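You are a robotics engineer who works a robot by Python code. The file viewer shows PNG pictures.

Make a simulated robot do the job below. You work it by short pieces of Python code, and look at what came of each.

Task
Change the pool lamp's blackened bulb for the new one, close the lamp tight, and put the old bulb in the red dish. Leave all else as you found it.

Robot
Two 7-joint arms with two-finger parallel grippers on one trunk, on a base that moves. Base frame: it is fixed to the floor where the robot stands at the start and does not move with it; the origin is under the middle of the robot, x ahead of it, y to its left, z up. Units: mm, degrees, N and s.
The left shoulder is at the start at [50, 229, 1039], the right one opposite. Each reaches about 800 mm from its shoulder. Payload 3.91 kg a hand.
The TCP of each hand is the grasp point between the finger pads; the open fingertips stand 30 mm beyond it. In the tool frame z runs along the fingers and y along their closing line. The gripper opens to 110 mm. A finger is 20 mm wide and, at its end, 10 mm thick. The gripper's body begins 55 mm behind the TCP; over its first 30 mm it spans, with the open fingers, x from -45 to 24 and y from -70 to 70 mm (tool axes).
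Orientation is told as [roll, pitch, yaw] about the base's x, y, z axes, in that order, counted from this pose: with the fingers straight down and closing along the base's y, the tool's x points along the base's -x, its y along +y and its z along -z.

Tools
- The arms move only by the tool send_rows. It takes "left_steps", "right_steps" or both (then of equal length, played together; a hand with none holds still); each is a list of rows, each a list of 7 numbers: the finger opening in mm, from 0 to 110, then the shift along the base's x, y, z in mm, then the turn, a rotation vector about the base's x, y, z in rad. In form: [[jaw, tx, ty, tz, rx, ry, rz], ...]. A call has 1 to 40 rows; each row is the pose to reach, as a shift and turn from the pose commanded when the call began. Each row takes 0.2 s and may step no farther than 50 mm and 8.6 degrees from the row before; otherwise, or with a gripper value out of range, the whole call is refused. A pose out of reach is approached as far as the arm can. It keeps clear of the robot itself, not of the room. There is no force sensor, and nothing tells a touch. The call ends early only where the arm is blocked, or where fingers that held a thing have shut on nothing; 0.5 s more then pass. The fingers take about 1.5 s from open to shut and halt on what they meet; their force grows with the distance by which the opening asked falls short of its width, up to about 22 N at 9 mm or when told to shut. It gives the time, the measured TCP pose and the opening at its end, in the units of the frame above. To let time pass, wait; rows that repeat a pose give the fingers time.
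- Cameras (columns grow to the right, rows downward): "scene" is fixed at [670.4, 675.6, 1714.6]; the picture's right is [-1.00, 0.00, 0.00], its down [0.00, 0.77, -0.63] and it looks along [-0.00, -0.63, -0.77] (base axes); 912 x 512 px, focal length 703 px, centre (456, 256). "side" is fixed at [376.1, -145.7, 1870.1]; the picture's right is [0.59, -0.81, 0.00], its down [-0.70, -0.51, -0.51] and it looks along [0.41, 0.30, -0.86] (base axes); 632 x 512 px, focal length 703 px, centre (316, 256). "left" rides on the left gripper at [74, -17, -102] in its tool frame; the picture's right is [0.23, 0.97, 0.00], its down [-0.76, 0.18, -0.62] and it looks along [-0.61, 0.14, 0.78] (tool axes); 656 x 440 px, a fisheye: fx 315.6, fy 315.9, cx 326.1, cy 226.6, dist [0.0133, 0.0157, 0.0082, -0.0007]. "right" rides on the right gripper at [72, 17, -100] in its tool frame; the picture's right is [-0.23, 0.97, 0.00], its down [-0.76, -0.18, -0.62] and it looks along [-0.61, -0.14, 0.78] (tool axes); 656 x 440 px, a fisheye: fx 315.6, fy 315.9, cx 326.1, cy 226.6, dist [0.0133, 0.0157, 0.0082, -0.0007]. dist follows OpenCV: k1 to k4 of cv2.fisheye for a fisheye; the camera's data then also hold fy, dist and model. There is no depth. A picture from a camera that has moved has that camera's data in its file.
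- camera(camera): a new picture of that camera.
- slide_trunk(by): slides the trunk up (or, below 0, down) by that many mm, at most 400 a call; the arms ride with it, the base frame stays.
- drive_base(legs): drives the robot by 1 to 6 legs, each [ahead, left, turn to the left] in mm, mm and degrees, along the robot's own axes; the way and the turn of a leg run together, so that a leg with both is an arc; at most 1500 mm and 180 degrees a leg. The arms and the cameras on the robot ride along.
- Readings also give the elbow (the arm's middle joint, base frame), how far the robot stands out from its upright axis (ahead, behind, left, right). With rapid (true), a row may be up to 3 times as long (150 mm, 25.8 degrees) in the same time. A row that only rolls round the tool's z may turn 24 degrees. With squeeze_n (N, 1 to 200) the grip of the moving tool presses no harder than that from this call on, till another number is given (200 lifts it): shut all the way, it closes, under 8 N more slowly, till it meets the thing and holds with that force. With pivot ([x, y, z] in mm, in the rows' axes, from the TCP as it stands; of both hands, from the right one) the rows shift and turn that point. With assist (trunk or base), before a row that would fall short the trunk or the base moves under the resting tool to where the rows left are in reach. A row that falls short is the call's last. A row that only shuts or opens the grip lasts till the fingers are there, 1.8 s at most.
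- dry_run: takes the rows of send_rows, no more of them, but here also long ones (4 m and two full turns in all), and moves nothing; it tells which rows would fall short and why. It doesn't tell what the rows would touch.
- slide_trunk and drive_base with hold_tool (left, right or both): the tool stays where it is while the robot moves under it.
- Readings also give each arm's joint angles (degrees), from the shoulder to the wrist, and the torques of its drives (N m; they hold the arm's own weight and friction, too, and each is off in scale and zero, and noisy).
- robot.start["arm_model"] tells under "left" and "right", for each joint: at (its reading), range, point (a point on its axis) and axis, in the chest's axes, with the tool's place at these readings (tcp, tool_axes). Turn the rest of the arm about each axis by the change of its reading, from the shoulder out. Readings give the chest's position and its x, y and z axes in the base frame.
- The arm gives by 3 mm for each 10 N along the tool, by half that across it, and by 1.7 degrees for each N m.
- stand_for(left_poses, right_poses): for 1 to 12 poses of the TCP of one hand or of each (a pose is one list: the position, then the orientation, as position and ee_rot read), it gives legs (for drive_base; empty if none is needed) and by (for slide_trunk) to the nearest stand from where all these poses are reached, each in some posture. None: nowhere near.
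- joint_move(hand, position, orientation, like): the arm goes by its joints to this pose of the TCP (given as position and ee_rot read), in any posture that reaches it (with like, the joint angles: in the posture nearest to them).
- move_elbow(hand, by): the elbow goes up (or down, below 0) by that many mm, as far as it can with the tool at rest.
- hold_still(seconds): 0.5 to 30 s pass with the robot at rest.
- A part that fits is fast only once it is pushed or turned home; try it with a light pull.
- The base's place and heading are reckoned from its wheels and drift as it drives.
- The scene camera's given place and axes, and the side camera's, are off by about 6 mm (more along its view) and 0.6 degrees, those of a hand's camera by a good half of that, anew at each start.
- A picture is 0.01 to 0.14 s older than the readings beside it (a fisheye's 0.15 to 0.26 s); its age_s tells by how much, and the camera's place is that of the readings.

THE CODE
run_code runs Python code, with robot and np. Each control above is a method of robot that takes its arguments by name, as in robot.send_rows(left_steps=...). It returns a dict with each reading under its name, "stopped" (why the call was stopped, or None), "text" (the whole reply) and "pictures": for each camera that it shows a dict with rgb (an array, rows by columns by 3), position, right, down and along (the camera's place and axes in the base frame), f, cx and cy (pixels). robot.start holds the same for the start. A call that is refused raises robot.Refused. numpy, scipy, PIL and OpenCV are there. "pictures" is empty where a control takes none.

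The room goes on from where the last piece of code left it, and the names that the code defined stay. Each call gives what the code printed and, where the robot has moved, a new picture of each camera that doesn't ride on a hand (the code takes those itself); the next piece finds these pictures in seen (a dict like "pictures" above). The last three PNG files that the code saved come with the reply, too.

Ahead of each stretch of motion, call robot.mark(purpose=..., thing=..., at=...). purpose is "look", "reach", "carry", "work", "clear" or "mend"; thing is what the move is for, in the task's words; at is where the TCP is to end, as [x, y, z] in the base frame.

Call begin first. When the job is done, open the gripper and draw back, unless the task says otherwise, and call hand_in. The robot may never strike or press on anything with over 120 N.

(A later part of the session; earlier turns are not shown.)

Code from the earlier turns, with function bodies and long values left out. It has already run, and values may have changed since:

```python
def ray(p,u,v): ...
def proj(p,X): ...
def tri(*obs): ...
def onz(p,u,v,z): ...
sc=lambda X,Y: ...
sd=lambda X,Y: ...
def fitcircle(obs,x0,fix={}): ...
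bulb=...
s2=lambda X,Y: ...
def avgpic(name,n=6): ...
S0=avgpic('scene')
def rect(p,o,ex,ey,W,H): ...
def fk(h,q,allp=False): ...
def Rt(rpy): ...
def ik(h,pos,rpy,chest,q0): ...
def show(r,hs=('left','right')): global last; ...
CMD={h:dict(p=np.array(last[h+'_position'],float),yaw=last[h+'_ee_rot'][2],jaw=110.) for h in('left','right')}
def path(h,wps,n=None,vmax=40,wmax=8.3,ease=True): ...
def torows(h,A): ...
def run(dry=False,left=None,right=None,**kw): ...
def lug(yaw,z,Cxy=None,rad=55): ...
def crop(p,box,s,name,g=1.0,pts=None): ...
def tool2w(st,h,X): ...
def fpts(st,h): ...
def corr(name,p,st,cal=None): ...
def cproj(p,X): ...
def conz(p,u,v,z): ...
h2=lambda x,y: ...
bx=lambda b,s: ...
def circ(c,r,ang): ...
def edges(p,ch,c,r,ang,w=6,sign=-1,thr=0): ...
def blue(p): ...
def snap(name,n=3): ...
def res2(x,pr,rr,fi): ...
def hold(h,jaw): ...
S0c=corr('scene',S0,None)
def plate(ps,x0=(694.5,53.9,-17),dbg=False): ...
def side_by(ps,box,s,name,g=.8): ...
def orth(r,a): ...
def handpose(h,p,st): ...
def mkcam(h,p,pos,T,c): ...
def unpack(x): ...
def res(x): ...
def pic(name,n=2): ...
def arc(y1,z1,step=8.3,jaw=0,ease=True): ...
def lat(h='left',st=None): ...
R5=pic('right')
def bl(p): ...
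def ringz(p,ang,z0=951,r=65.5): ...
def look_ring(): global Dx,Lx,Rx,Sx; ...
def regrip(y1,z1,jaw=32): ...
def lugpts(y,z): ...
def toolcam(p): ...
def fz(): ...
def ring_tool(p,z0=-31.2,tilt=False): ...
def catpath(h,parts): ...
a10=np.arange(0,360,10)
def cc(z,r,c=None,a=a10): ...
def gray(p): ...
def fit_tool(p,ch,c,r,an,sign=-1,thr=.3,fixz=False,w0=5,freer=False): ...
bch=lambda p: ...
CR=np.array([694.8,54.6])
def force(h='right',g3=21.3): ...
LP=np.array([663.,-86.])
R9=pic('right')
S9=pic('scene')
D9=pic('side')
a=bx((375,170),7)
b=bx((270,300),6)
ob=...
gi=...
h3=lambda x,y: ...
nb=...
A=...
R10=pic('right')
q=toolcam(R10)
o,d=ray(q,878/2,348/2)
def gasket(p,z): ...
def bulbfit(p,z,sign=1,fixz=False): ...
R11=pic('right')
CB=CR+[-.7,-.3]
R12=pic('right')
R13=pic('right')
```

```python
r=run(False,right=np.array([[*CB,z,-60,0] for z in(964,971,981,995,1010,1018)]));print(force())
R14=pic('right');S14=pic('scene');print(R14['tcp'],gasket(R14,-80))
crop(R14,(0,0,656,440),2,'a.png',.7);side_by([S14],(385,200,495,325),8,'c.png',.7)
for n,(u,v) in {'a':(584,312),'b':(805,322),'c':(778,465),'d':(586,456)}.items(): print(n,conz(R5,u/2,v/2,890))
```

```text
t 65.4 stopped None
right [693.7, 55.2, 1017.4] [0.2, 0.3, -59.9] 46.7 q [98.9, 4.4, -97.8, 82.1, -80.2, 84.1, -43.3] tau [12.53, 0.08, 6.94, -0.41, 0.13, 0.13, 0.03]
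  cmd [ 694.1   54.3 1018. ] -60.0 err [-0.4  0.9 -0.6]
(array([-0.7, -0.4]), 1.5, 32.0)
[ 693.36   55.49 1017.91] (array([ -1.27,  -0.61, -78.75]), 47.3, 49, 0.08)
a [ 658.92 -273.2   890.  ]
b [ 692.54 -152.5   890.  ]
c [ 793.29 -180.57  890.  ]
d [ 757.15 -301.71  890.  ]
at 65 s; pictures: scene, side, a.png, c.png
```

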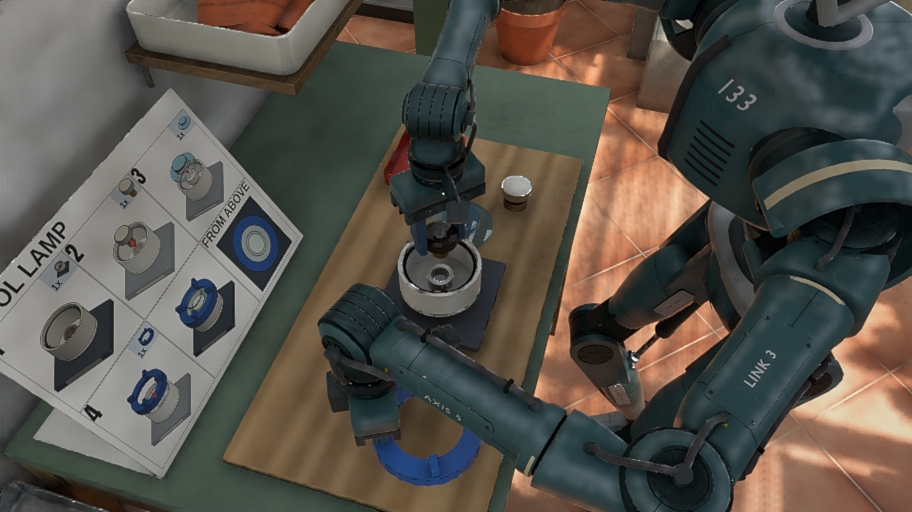

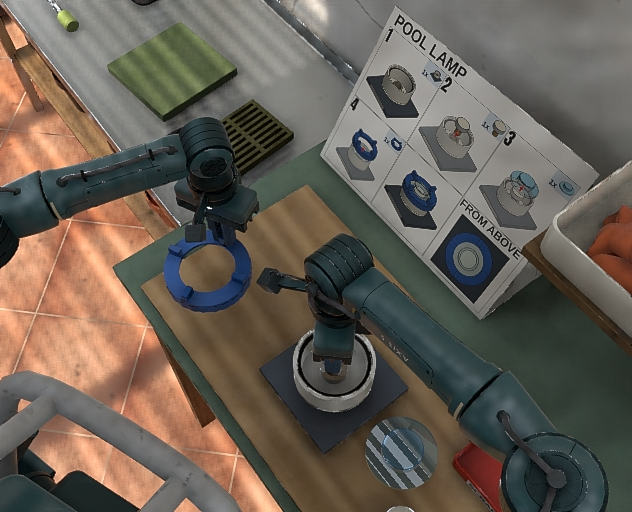

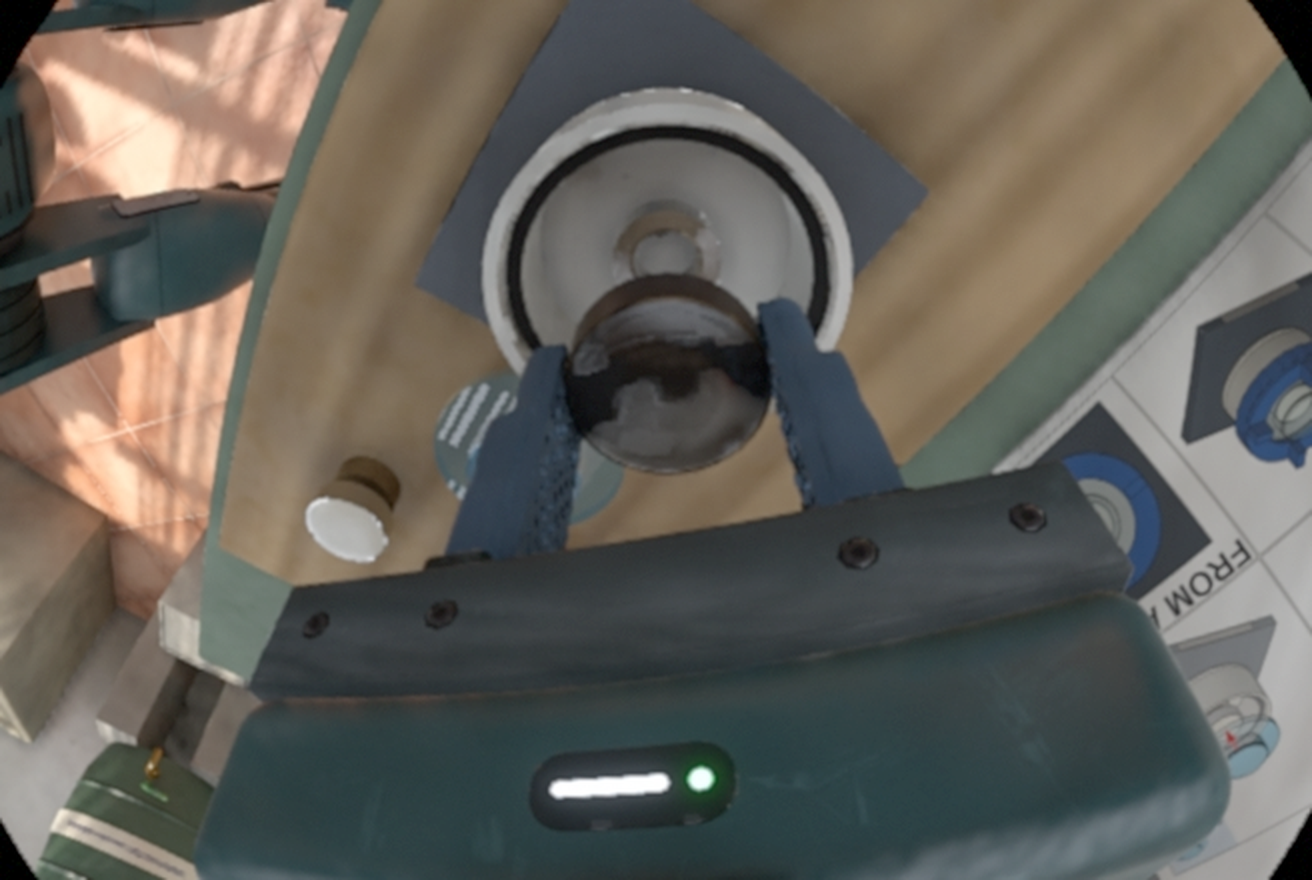

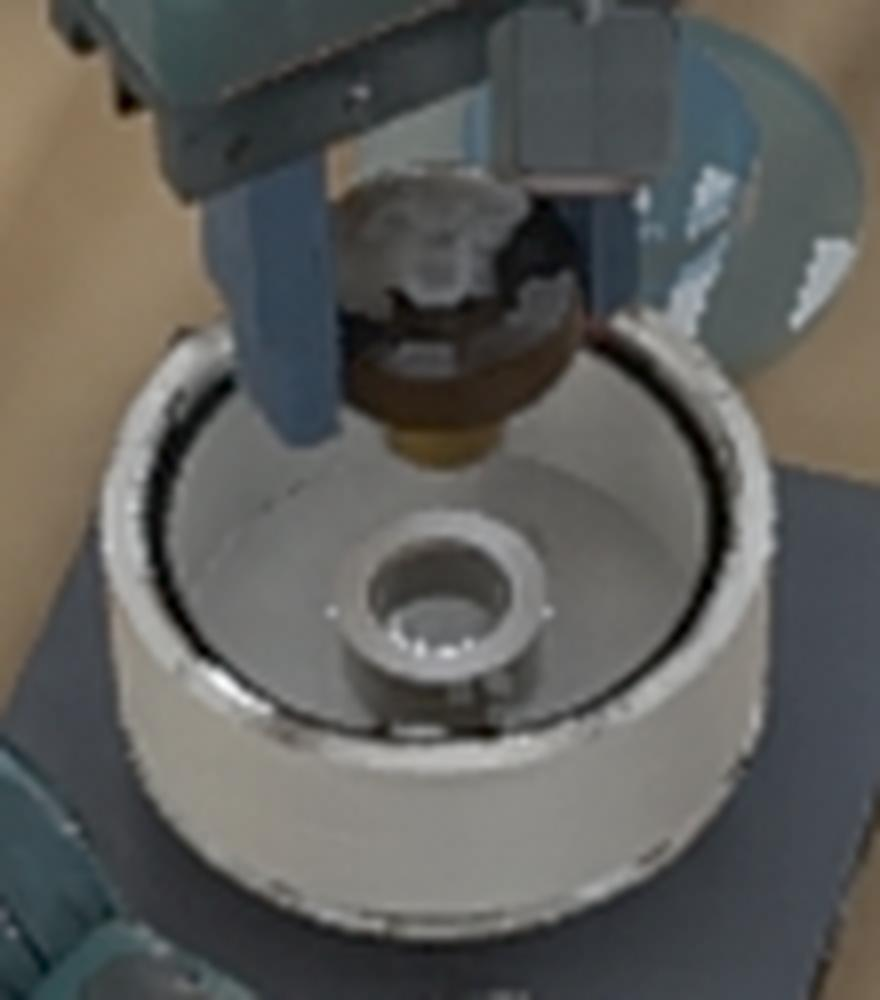

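```python
a=bx((385,200),8)
zb=fitcircle([(S14,*a(443,468))],[0,0,965,11],{'x':694.2,'y':55,'r':11})[0][2];zt=fitcircle([(S14,*a(443,166)),(S14,*a(443,378))],[0,0,1003,24],{'x':694.2,'y':55})
print('stem bottom',zb,'top',zt)
print('socket',fitcircle([(S14,*a(*q)) for q in[(368,595),(440,536),(511,595),(440,652)]],[0,0,914,12],{'x':695.2,'y':54.5}))
DP=np.array([722.,-226.])
A=catpath('right',[([([704,-50,1016],-60,0),([718,-190,990],-60,0),([*DP,935],-60,0)],dict(vmax=40))])
A=np.vstack([A,[*DP,926,-60,0],[*DP,920,-60,0]]);print(A.round());run(True,right=A)
robot.mark(purpose='carry',thing="old bulb",at=[*DP,918])
r=run(False,right=A);print(force())
R15=pic('right');print(R15['tcp']);crop(R15,(0,0,656,440),2,'a.png',.7)
S15=pic('scene');D15=pic('side')
```

```text
stem bottom 965.5 top (array([ 694.2,   55. , 1004.1,   23.5]), 0.0)
socket (array([695.2,  54.5, 916. ,  13. ]), 0.2)
[[ 696.   35. 1018.  -60.    0.]
 [ 699.   -1. 1017.  -60.    0.]
 [ 703.  -36. 1016.  -60.    0.]
 [ 706.  -72. 1015.  -60.    0.]
 [ 710. -111. 1011.  -60.    0.]
 [ 714. -148. 1004.  -60.    0.]
 [ 717. -179.  994.  -60.    0.]
 [ 719. -204.  978.  -60.    0.]
 [ 721. -219.  952.  -60.    0.]
 [ 722. -226.  935.  -60.    0.]
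 [ 722. -226.  926.  -60.    0.]
 [ 722. -226.  920.  -60.    0.]]
every row is in reach
t 68.3 stopped None
right [720.8, -225.8, 917.5] [0.2, 0.3, -59.9] 46.7 q [91.5, 46.7, -106.7, 98.1, -91.1, 74.3, -68.5] tau [10.21, -1.01, 6.77, 0.46, 0.04, -0.04, 0.06]
  cmd [ 722. -226.  920.] -60.0 err [-1.2  0.2 -2.5]
(array([-0. ,  0.3]), 0.5, 24.2)
[ 721.12 -225.26  918.08]
at 68 s; pictures: scene, side, a.png
```

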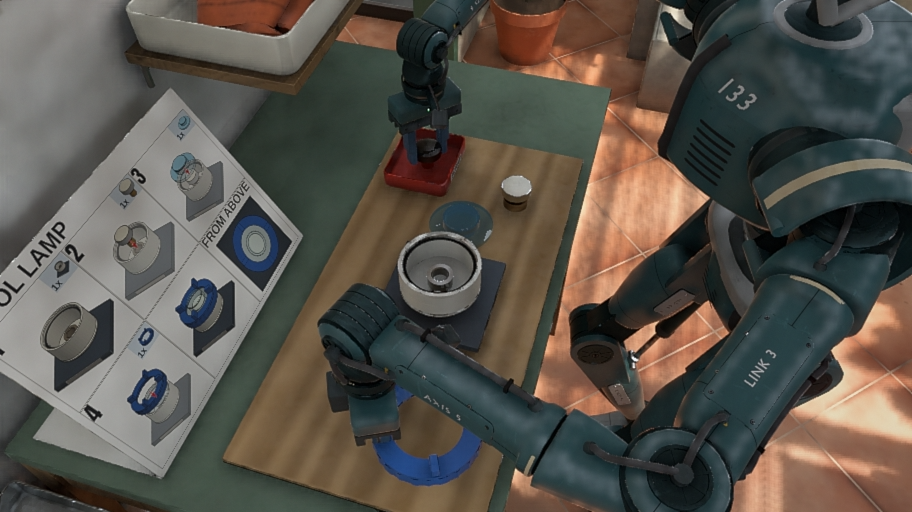

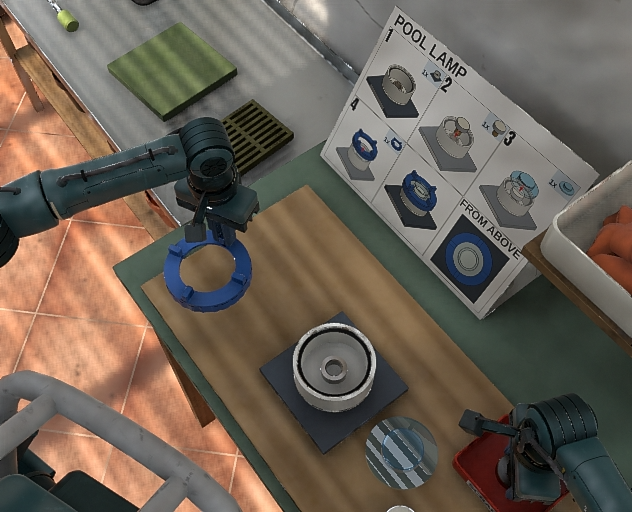

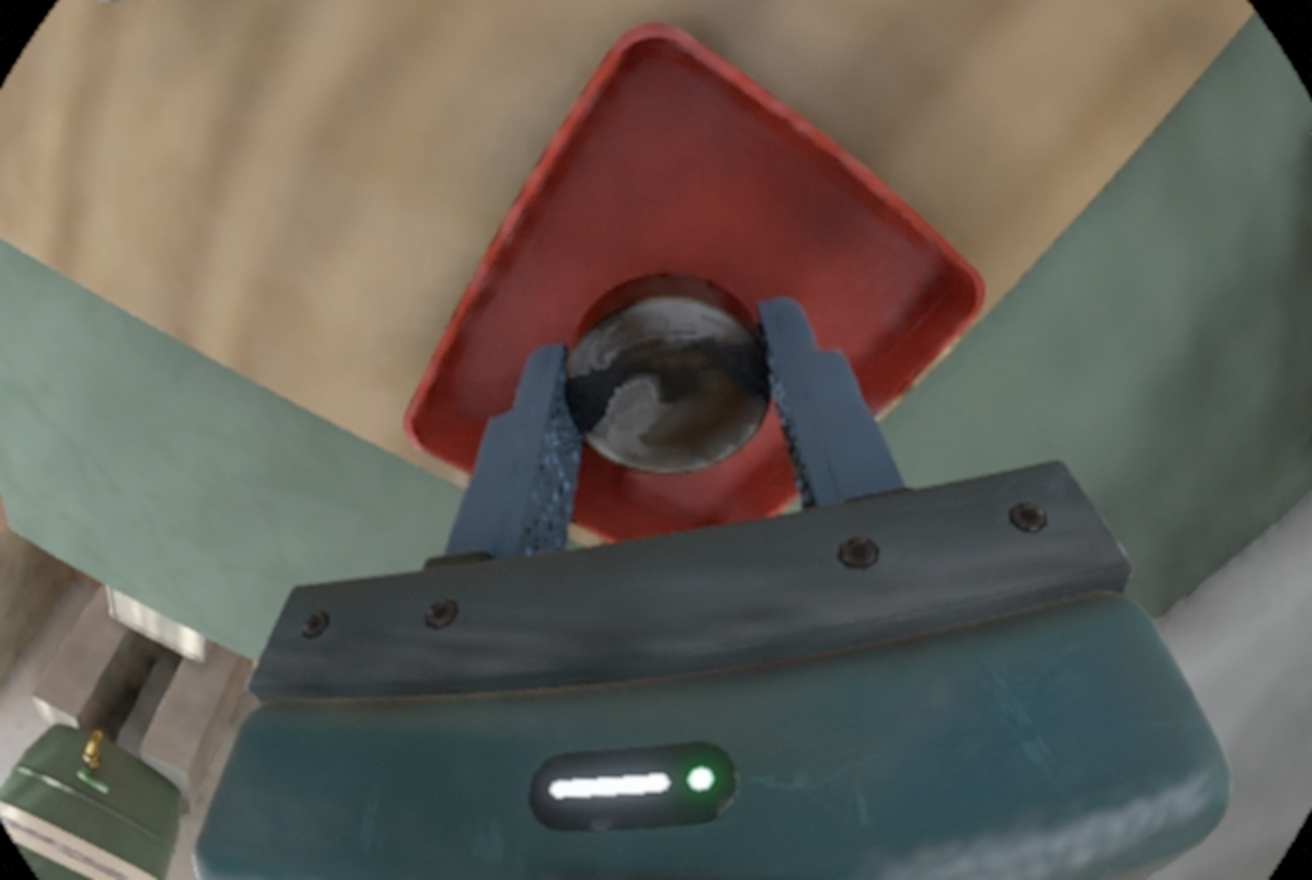

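```python
for z in(917.3,915,913):
    r=run(False,right=np.array([[*DP,z,-60,0]]));f=force();print(f)
    if f[1]<-1.2: break
NB=np.array([573.3,-137.5])
A=np.vstack([hold('right',66),[*DP,z+12,-60,66],catpath('right',[([([*DP,950],-60,66),([680,-201,975],-60,68),([*NB,962],-60,70)],dict(vmax=38))])[1:]]);A[:3,4]=66;print(A.round())
robot.mark(purpose='reach',thing="new bulb",at=[*NB,915])
r=run(False,right=A);print(force())
R16=pic('right');print(R16['tcp'])
def newfit(p,z,an=np.arange(0,360,4),**kw): return fit_tool(p,bch(p),[0,0,z],24,an,sign=-1,w0=5,**kw)
print(newfit(R16,-61))
crop(R16,(0,0,656,440),2,'a.png',.7,circ([*NB,900],24,a10));side_by([pic('scene')],(370,110,550,250),6,'c.png',.7)
```

```text
t 68.7 stopped None
right [721.0, -226.5, 917.2] [0.2, 0.3, -59.9] 46.7 q [91.4, 46.7, -106.7, 98.0, -91.2, 74.2, -68.5] tau [8.83, -1.41, 5.4, 0.02, -0.06, -0.17, 0.06]
  cmd [ 722.  -226.   917.3] -60.0 err [-1.  -0.5 -0.1]
(array([0.7, 0.4]), -4.6, 20.4)
[[ 722. -226.  917.  -60.   66.]
 [ 722. -226.  929.  -60.   66.]
 [ 716. -223.  960.  -60.   66.]
 [ 687. -205.  974.  -60.   68.]
 [ 661. -190.  975.  -60.   69.]
 [ 635. -174.  974.  -60.   69.]
 [ 608. -158.  971.  -60.   70.]
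 [ 586. -145.  966.  -60.   70.]
 [ 573. -138.  962.  -60.   70.]]
t 71.4 stopped None
right [571.9, -136.7, 958.8] [0.2, 0.0, -59.9] 68.5 q [97.4, 43.6, -106.5, 130.8, -93.6, 77.8, -33.1] tau [7.52, -0.62, 5.78, 0.42, 0.12, -0.06, 0.04]
  cmd [ 573.3 -137.5  962. ] -60.0 err [-1.4  0.8 -3.2]
(array([-0.6,  0.3]), 1.5, 28.0)
[ 571.32 -136.3   958.39]
(array([ -2.38,   1.22, -62.22]), 24.0, 90, 0.21)
at 71 s; pictures: scene, side, a.png, c.png
```

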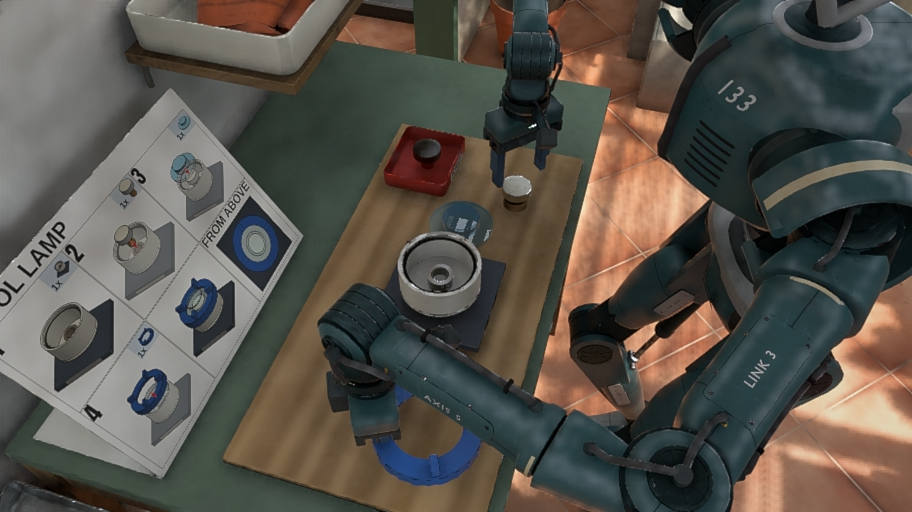

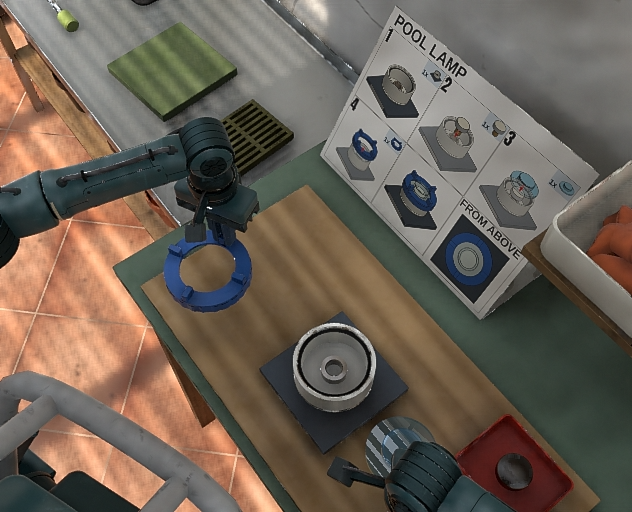

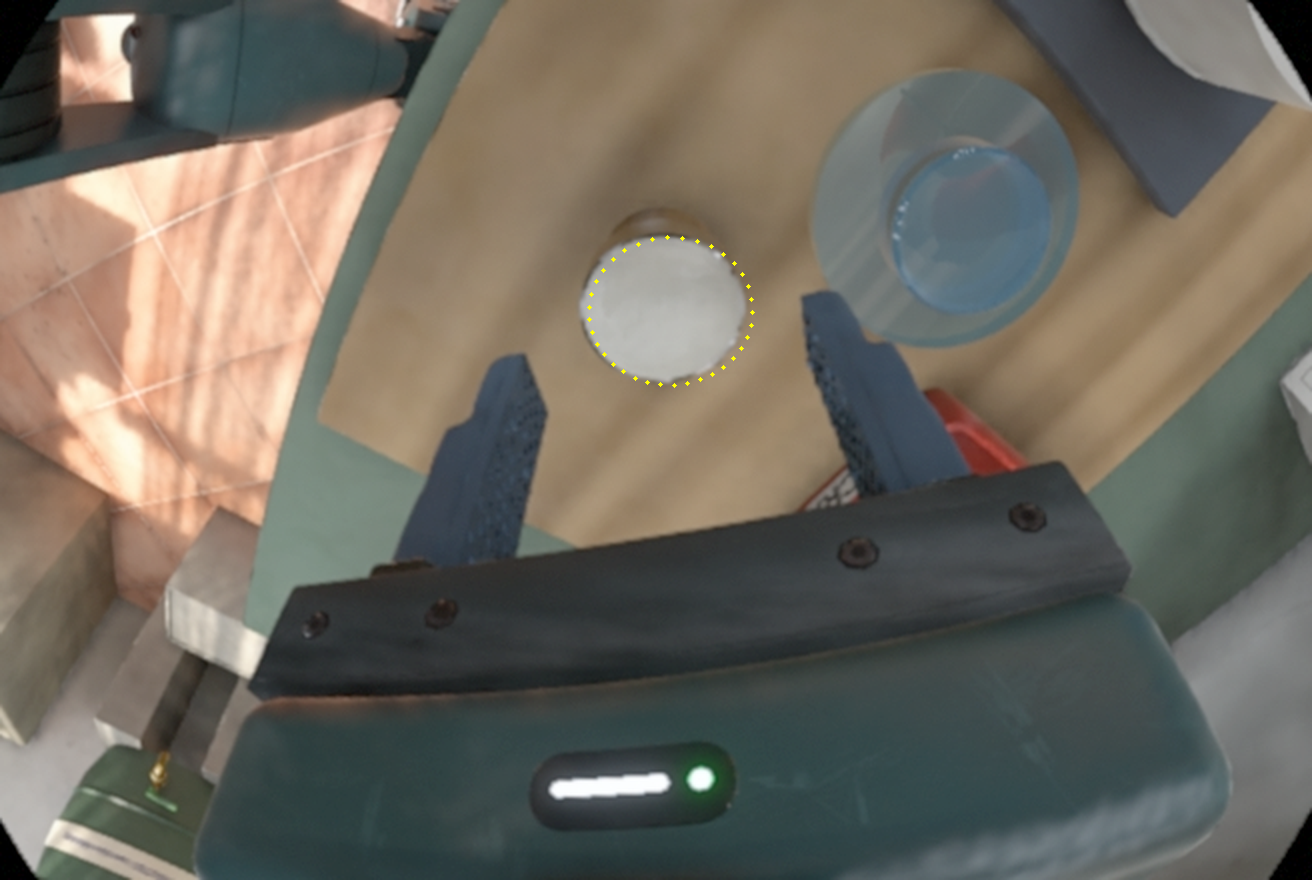

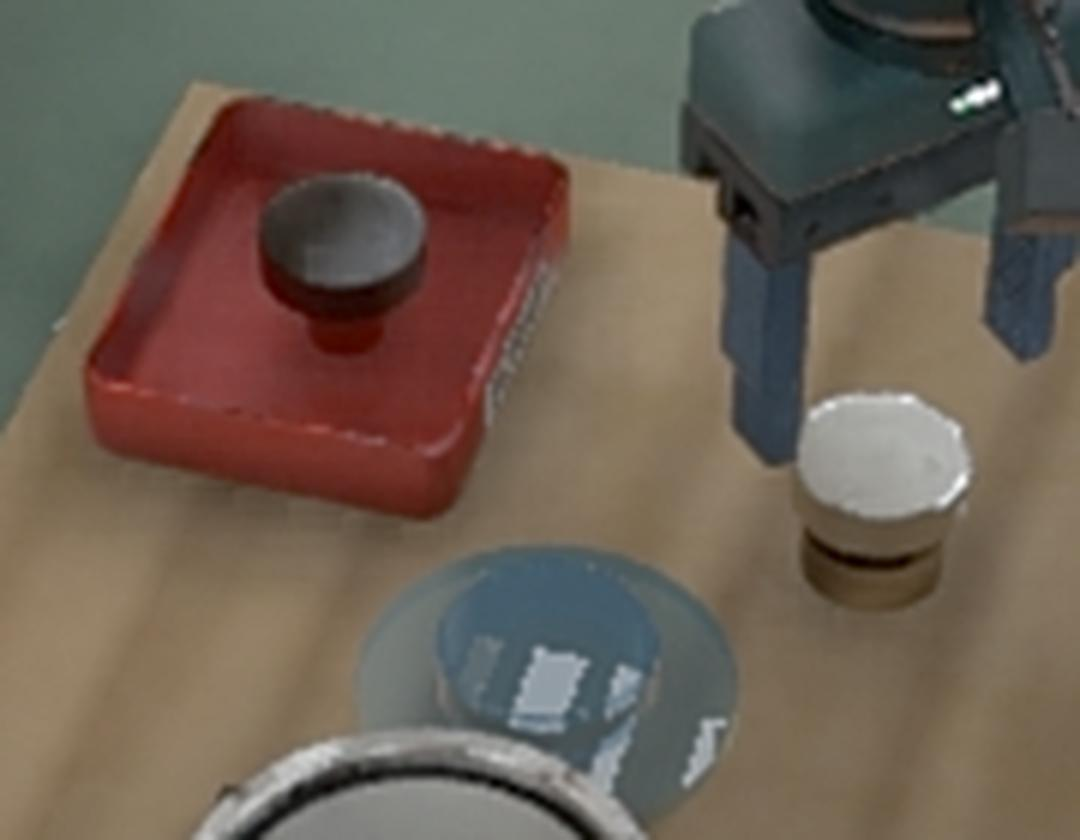

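```python
print(newfit(R16,-59,fixz=True,freer=True))
NB=np.array([572.9,-138.5])
r=run(False,right=path('right',[([*NB,916.5],-60,64)],n=4));print(force())
R17=pic('right');print(R17['tcp'],newfit(R17,-15,fixz=True,freer=True),newfit(R17,-15))
crop(R17,(190,80,480,300),5,'a.png',.8)
```

```text
(array([ -0.9 ,   0.92, -59.  ]), 23.54, 90, 0.22)
t 72.6 stopped None
right [571.9, -138.1, 914.6] [0.1, 0.1, -59.9] 64.7 q [91.7, 43.0, -110.1, 128.8, -101.2, 74.4, -32.8] tau [8.12, -0.09, 5.55, 1.85, -0.05, -0.02, 0.16]
  cmd [ 572.9 -138.5  916.5] -60.0 err [-1.   0.4 -1.9]
(array([0.2, 0.1]), 0.4, 29.4)
[ 571.5  -138.17  914.14] (array([ -0.73,  -0.32, -15.  ]), 23.25, 90, 0.4) (array([ -3.13,   0.15, -18.88]), 24.0, 90, 0.42)
at 73 s; pictures: scene, side, a.png
```

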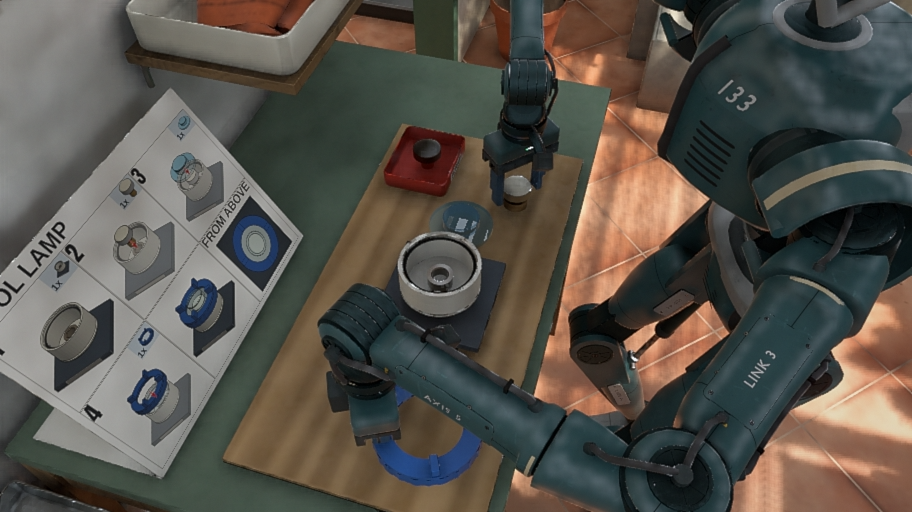

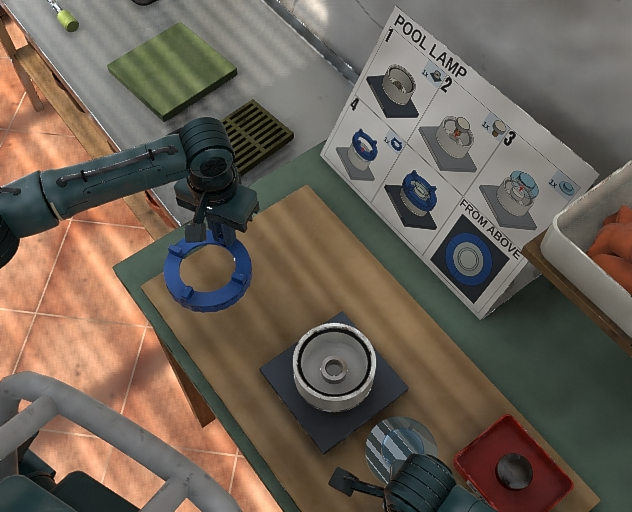

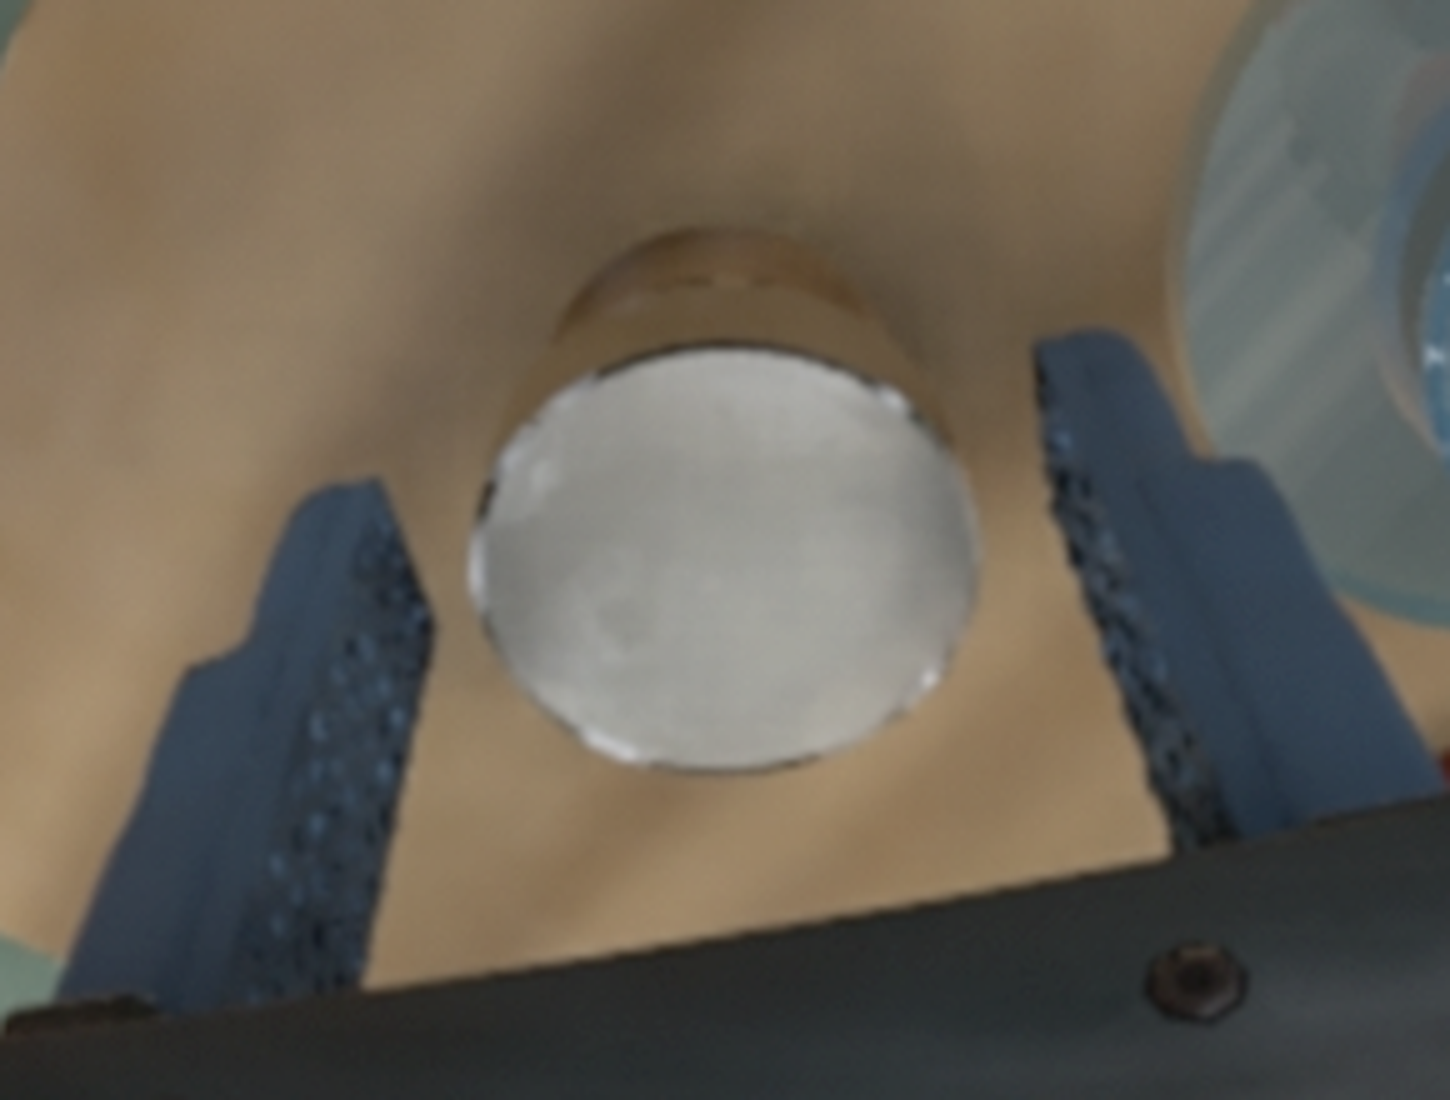

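```python
robot.mark(purpose='carry',thing="new bulb",at=[*CB,956])
r=run(False,right=np.vstack([hold('right',0),[[*NB,z,-60,0] for z in(921,930,944,960)]]));print(force())
R18=pic('right');S18=pic('scene');print(R18['tcp'],newfit(R18,-14,fixz=True,freer=True))
side_by([R18,R14],(220,70,450,280),4,'a.png',.8);side_by([S18],(470,120,570,230),8,'c.png',.7)
```

```text
t 75.3 stopped None
right [572.6, -137.5, 957.7] [0.1, 0.1, -59.9] 46.9 q [97.4, 44.0, -106.9, 130.7, -93.7, 77.5, -33.5] tau [7.81, -1.53, 5.92, 0.55, 0.1, 0.12, 0.01]
  cmd [ 572.9 -138.5  960. ] -60.0 err [-0.3  1.  -2.3]
(array([-0.5, -0.5]), 2.7, 29.0)
[ 572.37 -137.7   957.63] (array([ -1.76,   0.23, -14.  ]), 23.48, 90, 0.17)
at 75 s; pictures: scene, side, a.png, c.png
```

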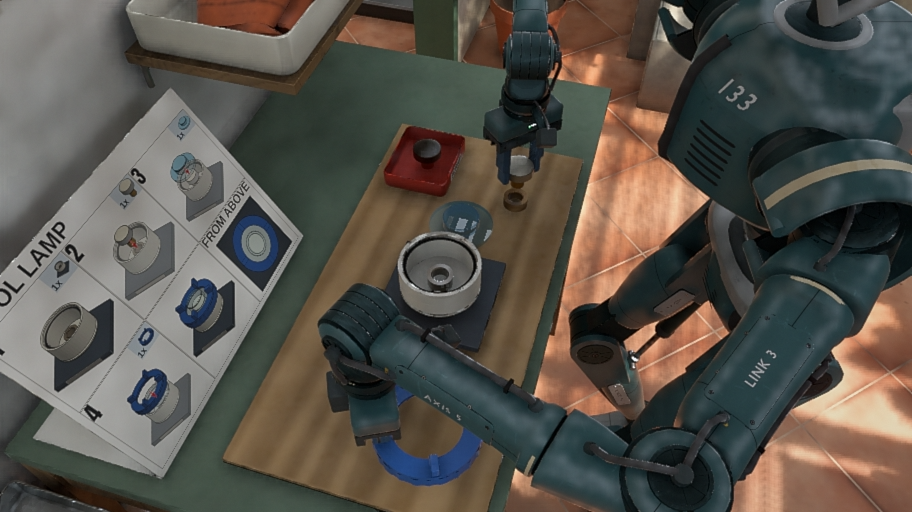

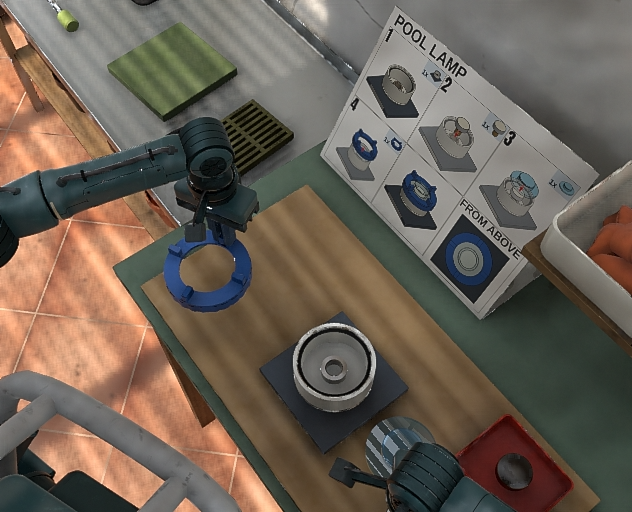

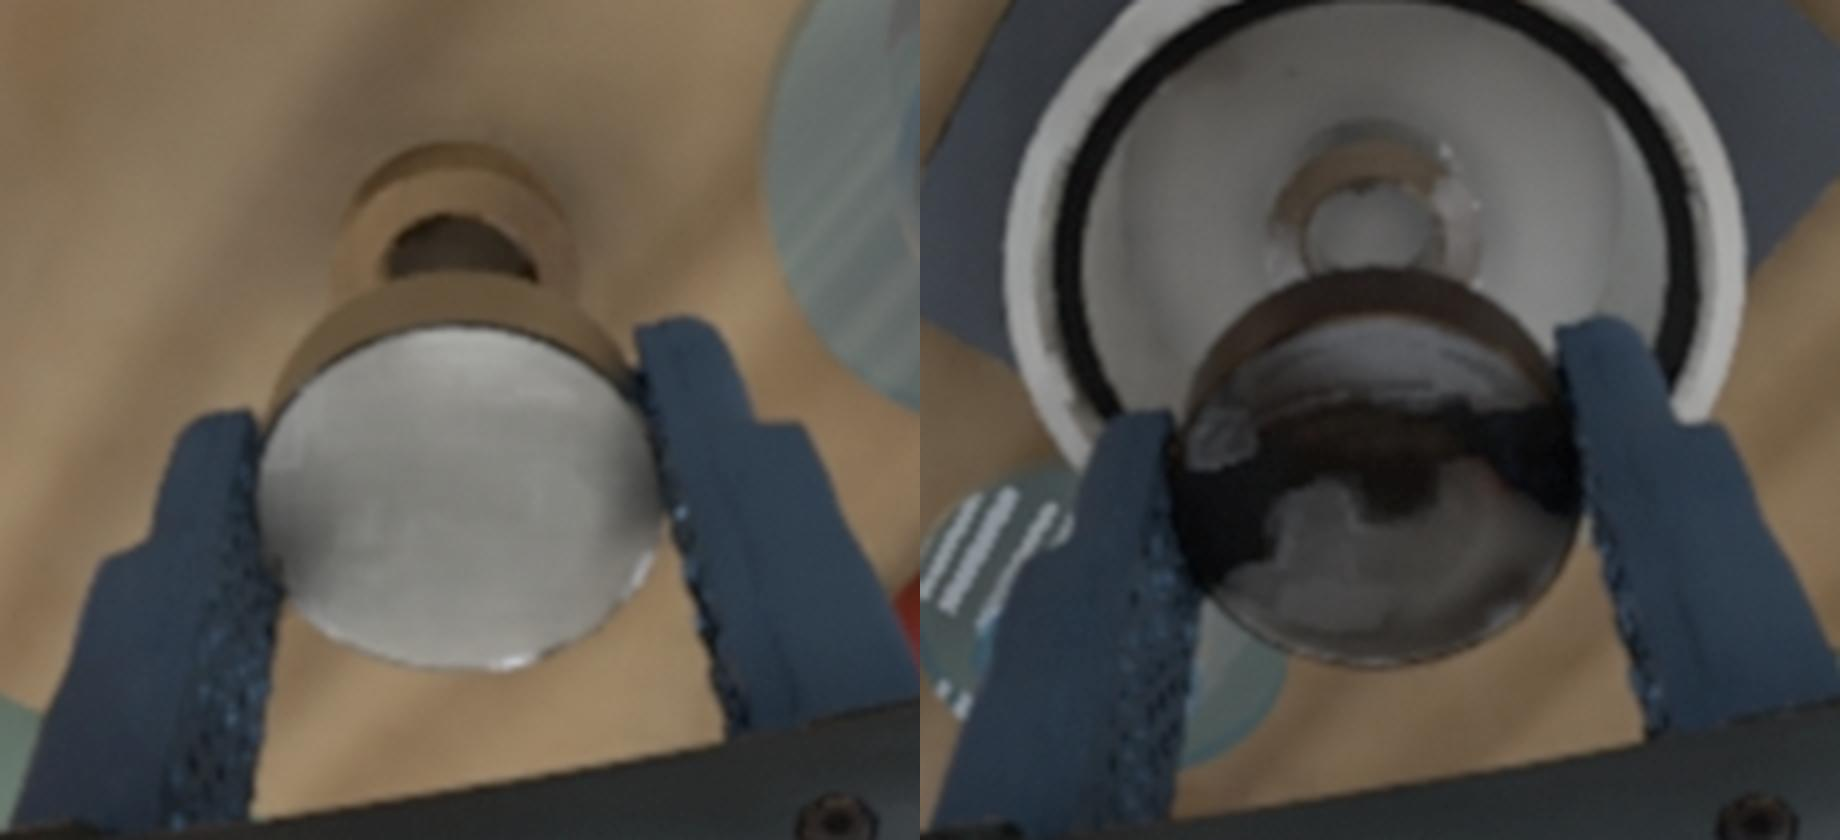

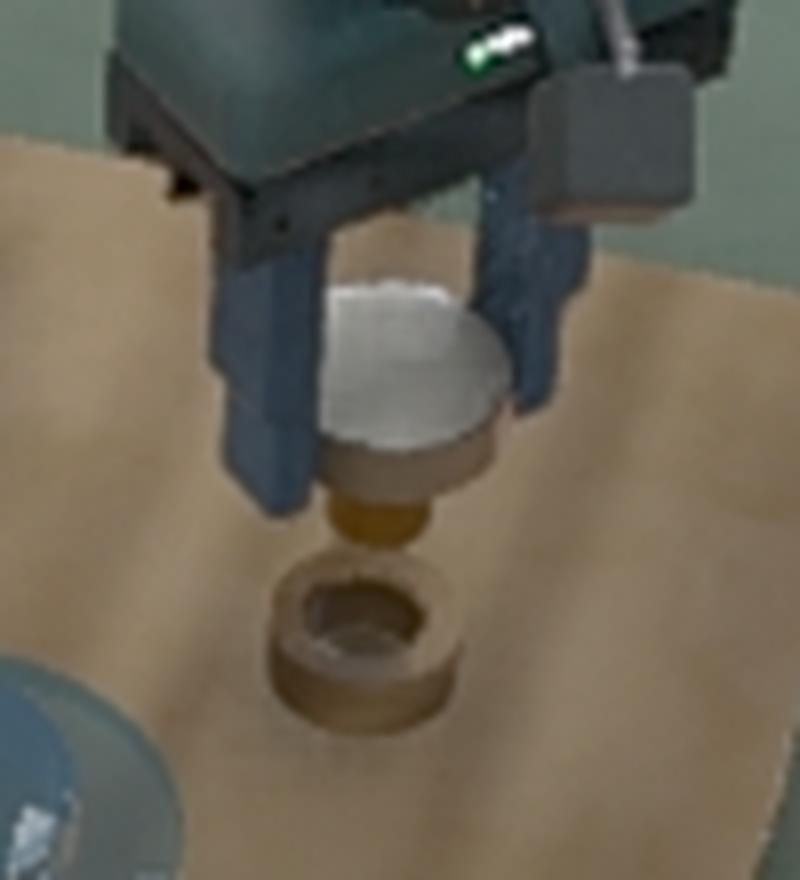

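```python
CN=np.array([693.7,55.0])
A=catpath('right',[([([590,-110,1000],-60,0),([640,-30,1022],-60,0),([688,46,1018],-60,0),([*CN,998],-60,0),([*CN,975],-60,0)],dict(vmax=36))]);print(A.round())
r=run(False,right=A);print(force())
R19=pic('right');S19=pic('scene');print(R19['tcp'],newfit(R19,-14,fixz=True,freer=True),gasket(R19,-37))
crop(R19,(0,0,656,440),2,'a.png',.8);side_by([S19],(385,200,495,325),8,'c.png',.7)
```

```text
[[ 578. -130.  977.  -60.    0.]
 [ 589. -111.  999.  -60.    0.]
 [ 604.  -88. 1010.  -60.    0.]
 [ 621.  -60. 1019.  -60.    0.]
 [ 639.  -31. 1022.  -60.    0.]
 [ 658.   -2. 1022.  -60.    0.]
 [ 676.   28. 1020.  -60.    0.]
 [ 690.   49. 1016.  -60.    0.]
 [ 694.   55.  990.  -60.    0.]
 [ 694.   55.  975.  -60.    0.]]
t 77.8 stopped None
right [693.0, 53.0, 975.8] [0.1, 0.1, -59.9] 46.9 q [95.1, 4.4, -100.7, 82.4, -83.5, 80.4, -42.9] tau [12.31, 0.51, 6.89, 0.1, 0.03, 0.12, 0.12]
  cmd [693.7  55.  975. ] -60.0 err [-0.7 -2.   0.8]
(array([-0.3, -0.5]), 1.5, 31.3)
[693.34  52.66 975.83] (array([ -2.29,   0.05, -14.  ]), 23.95, 89, 0.17) (array([ -0.18,  -1.47, -39.53]), 47.3, 65, 0.11)
at 78 s; pictures: scene, side, a.png, c.png
```

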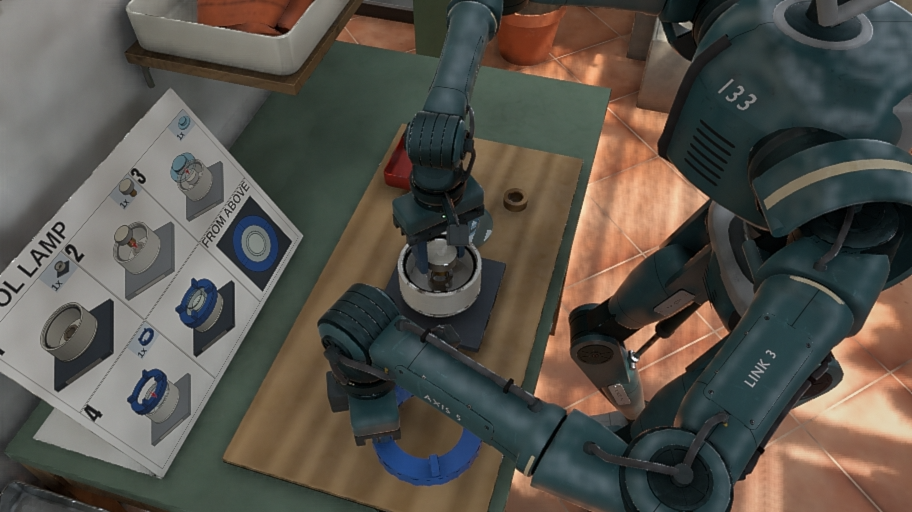

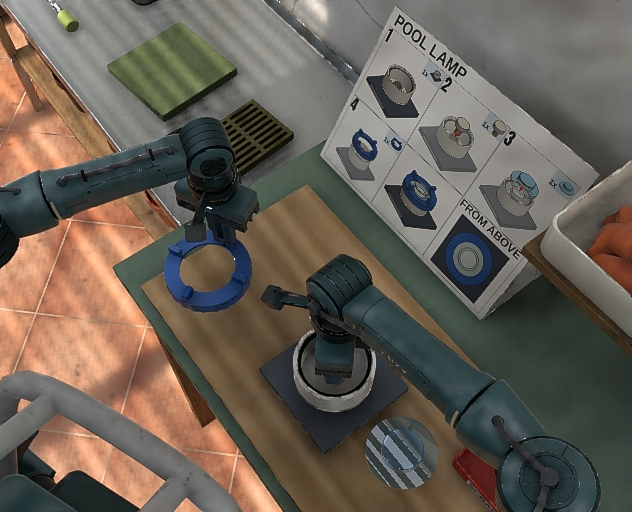

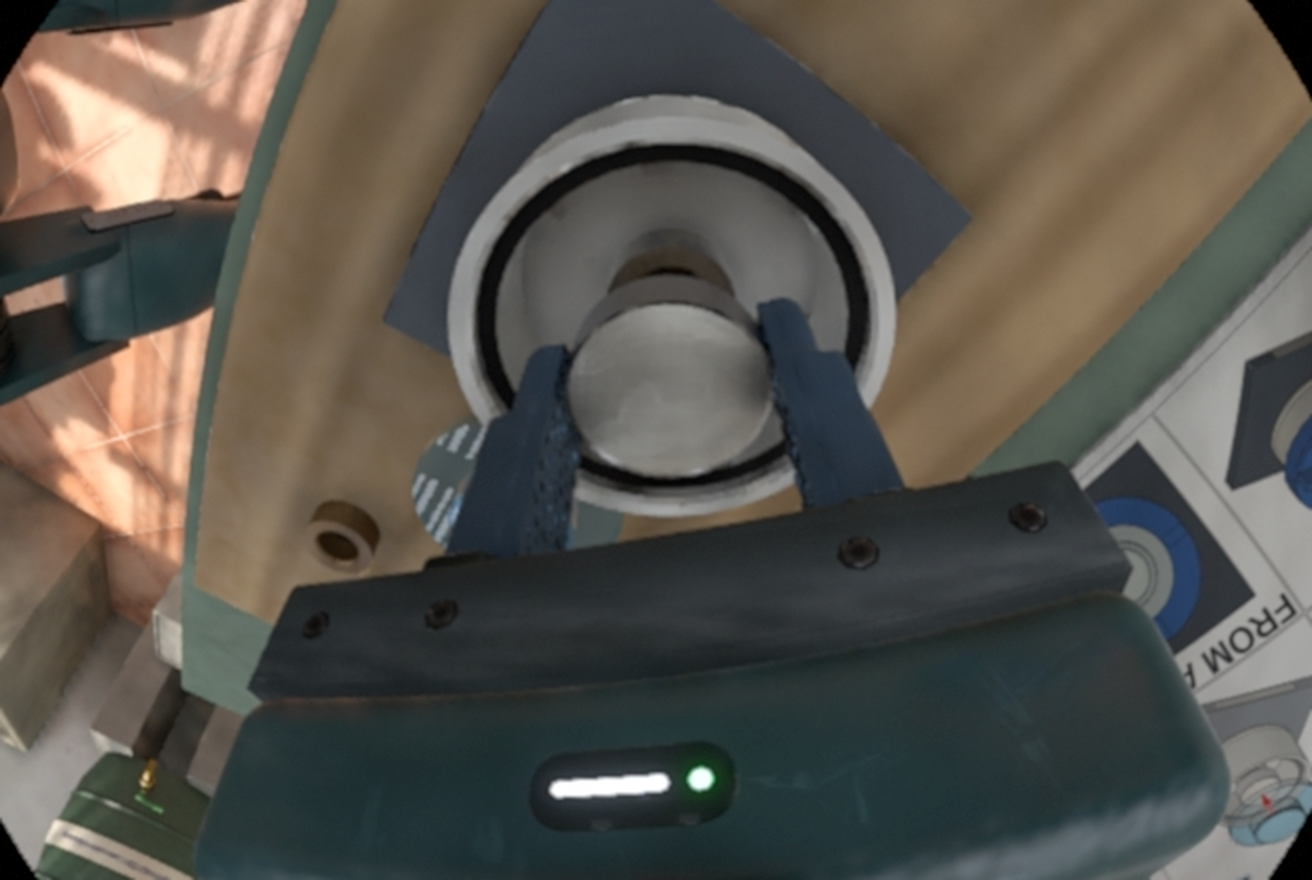

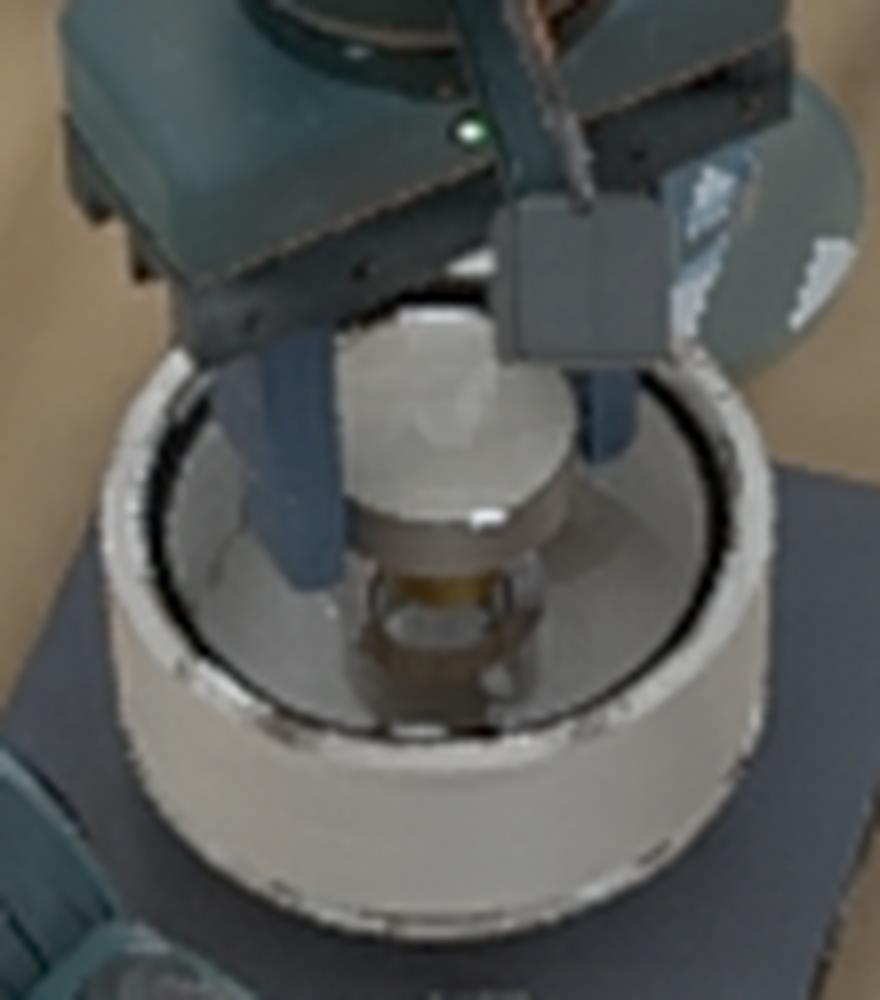

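```python
CN=CN+[.6,.7]
r=run(False,right=np.array([[*CN,z,-60,0] for z in(973,970,967,963)]));f=force();print(f)
Rx=pic('right');g=gasket(Rx,-26);print(Rx['tcp'],newfit(Rx,-14,fixz=True,freer=True),g)
if f[1]>-3:
    robot.mark(purpose='work',thing="new bulb",at=[*CN,953])
    r=run(False,right=np.array([[*CN,z,-60,0] for z in(959,955.5,953,951)]));f=force();print(f)
    Rx=pic('right');g=gasket(Rx,-18);print(Rx['tcp'],newfit(Rx,-14,fixz=True,freer=True),g)
R20=Rx;side_by([R20,R12],(190,40,480,300),3,'a.png');side_by([pic('scene')],(385,200,495,325),8,'c.png',.7)
```

```text
t 78.9 stopped None
right [694.3, 54.8, 962.8] [0.1, 0.1, -60.0] 46.9 q [93.8, 3.8, -101.5, 81.7, -84.6, 79.3, -42.8] tau [11.93, 0.4, 6.62, 0.3, 0.07, -0.06, 0.13]
  cmd [694.3  55.7 963. ] -60.0 err [-0.  -0.9 -0.2]
(array([-0.3,  0.3]), -0.1, 30.3)
[694.41  55.73 961.84] (array([ -2.18,  -0.03, -14.  ]), 23.88, 89, 0.23) (array([ -1.74,  -0.7 , -28.81]), 47.3, 65, 0.11)
t 79.9 stopped None
right [693.8, 55.3, 954.6] [0.1, 0.1, -60.0] 46.9 q [93.0, 3.6, -102.1, 81.4, -85.2, 78.6, -42.9] tau [7.91, -0.99, 4.51, 0.19, -0.03, -0.24, 0.05]
  cmd [694.3  55.7 951. ] -60.0 err [-0.5 -0.4  3.6]
(array([0.4, 1.1]), -7.6, 19.7)
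[693.41  55.5  954.5 ] (array([ -2.17,   0.02, -14.  ]), 23.88, 89, 0.21) (array([ -1.61,  -0.74, -18.2 ]), 47.3, 65, 0.11)
at 80 s; pictures: scene, side, a.png, c.png
```

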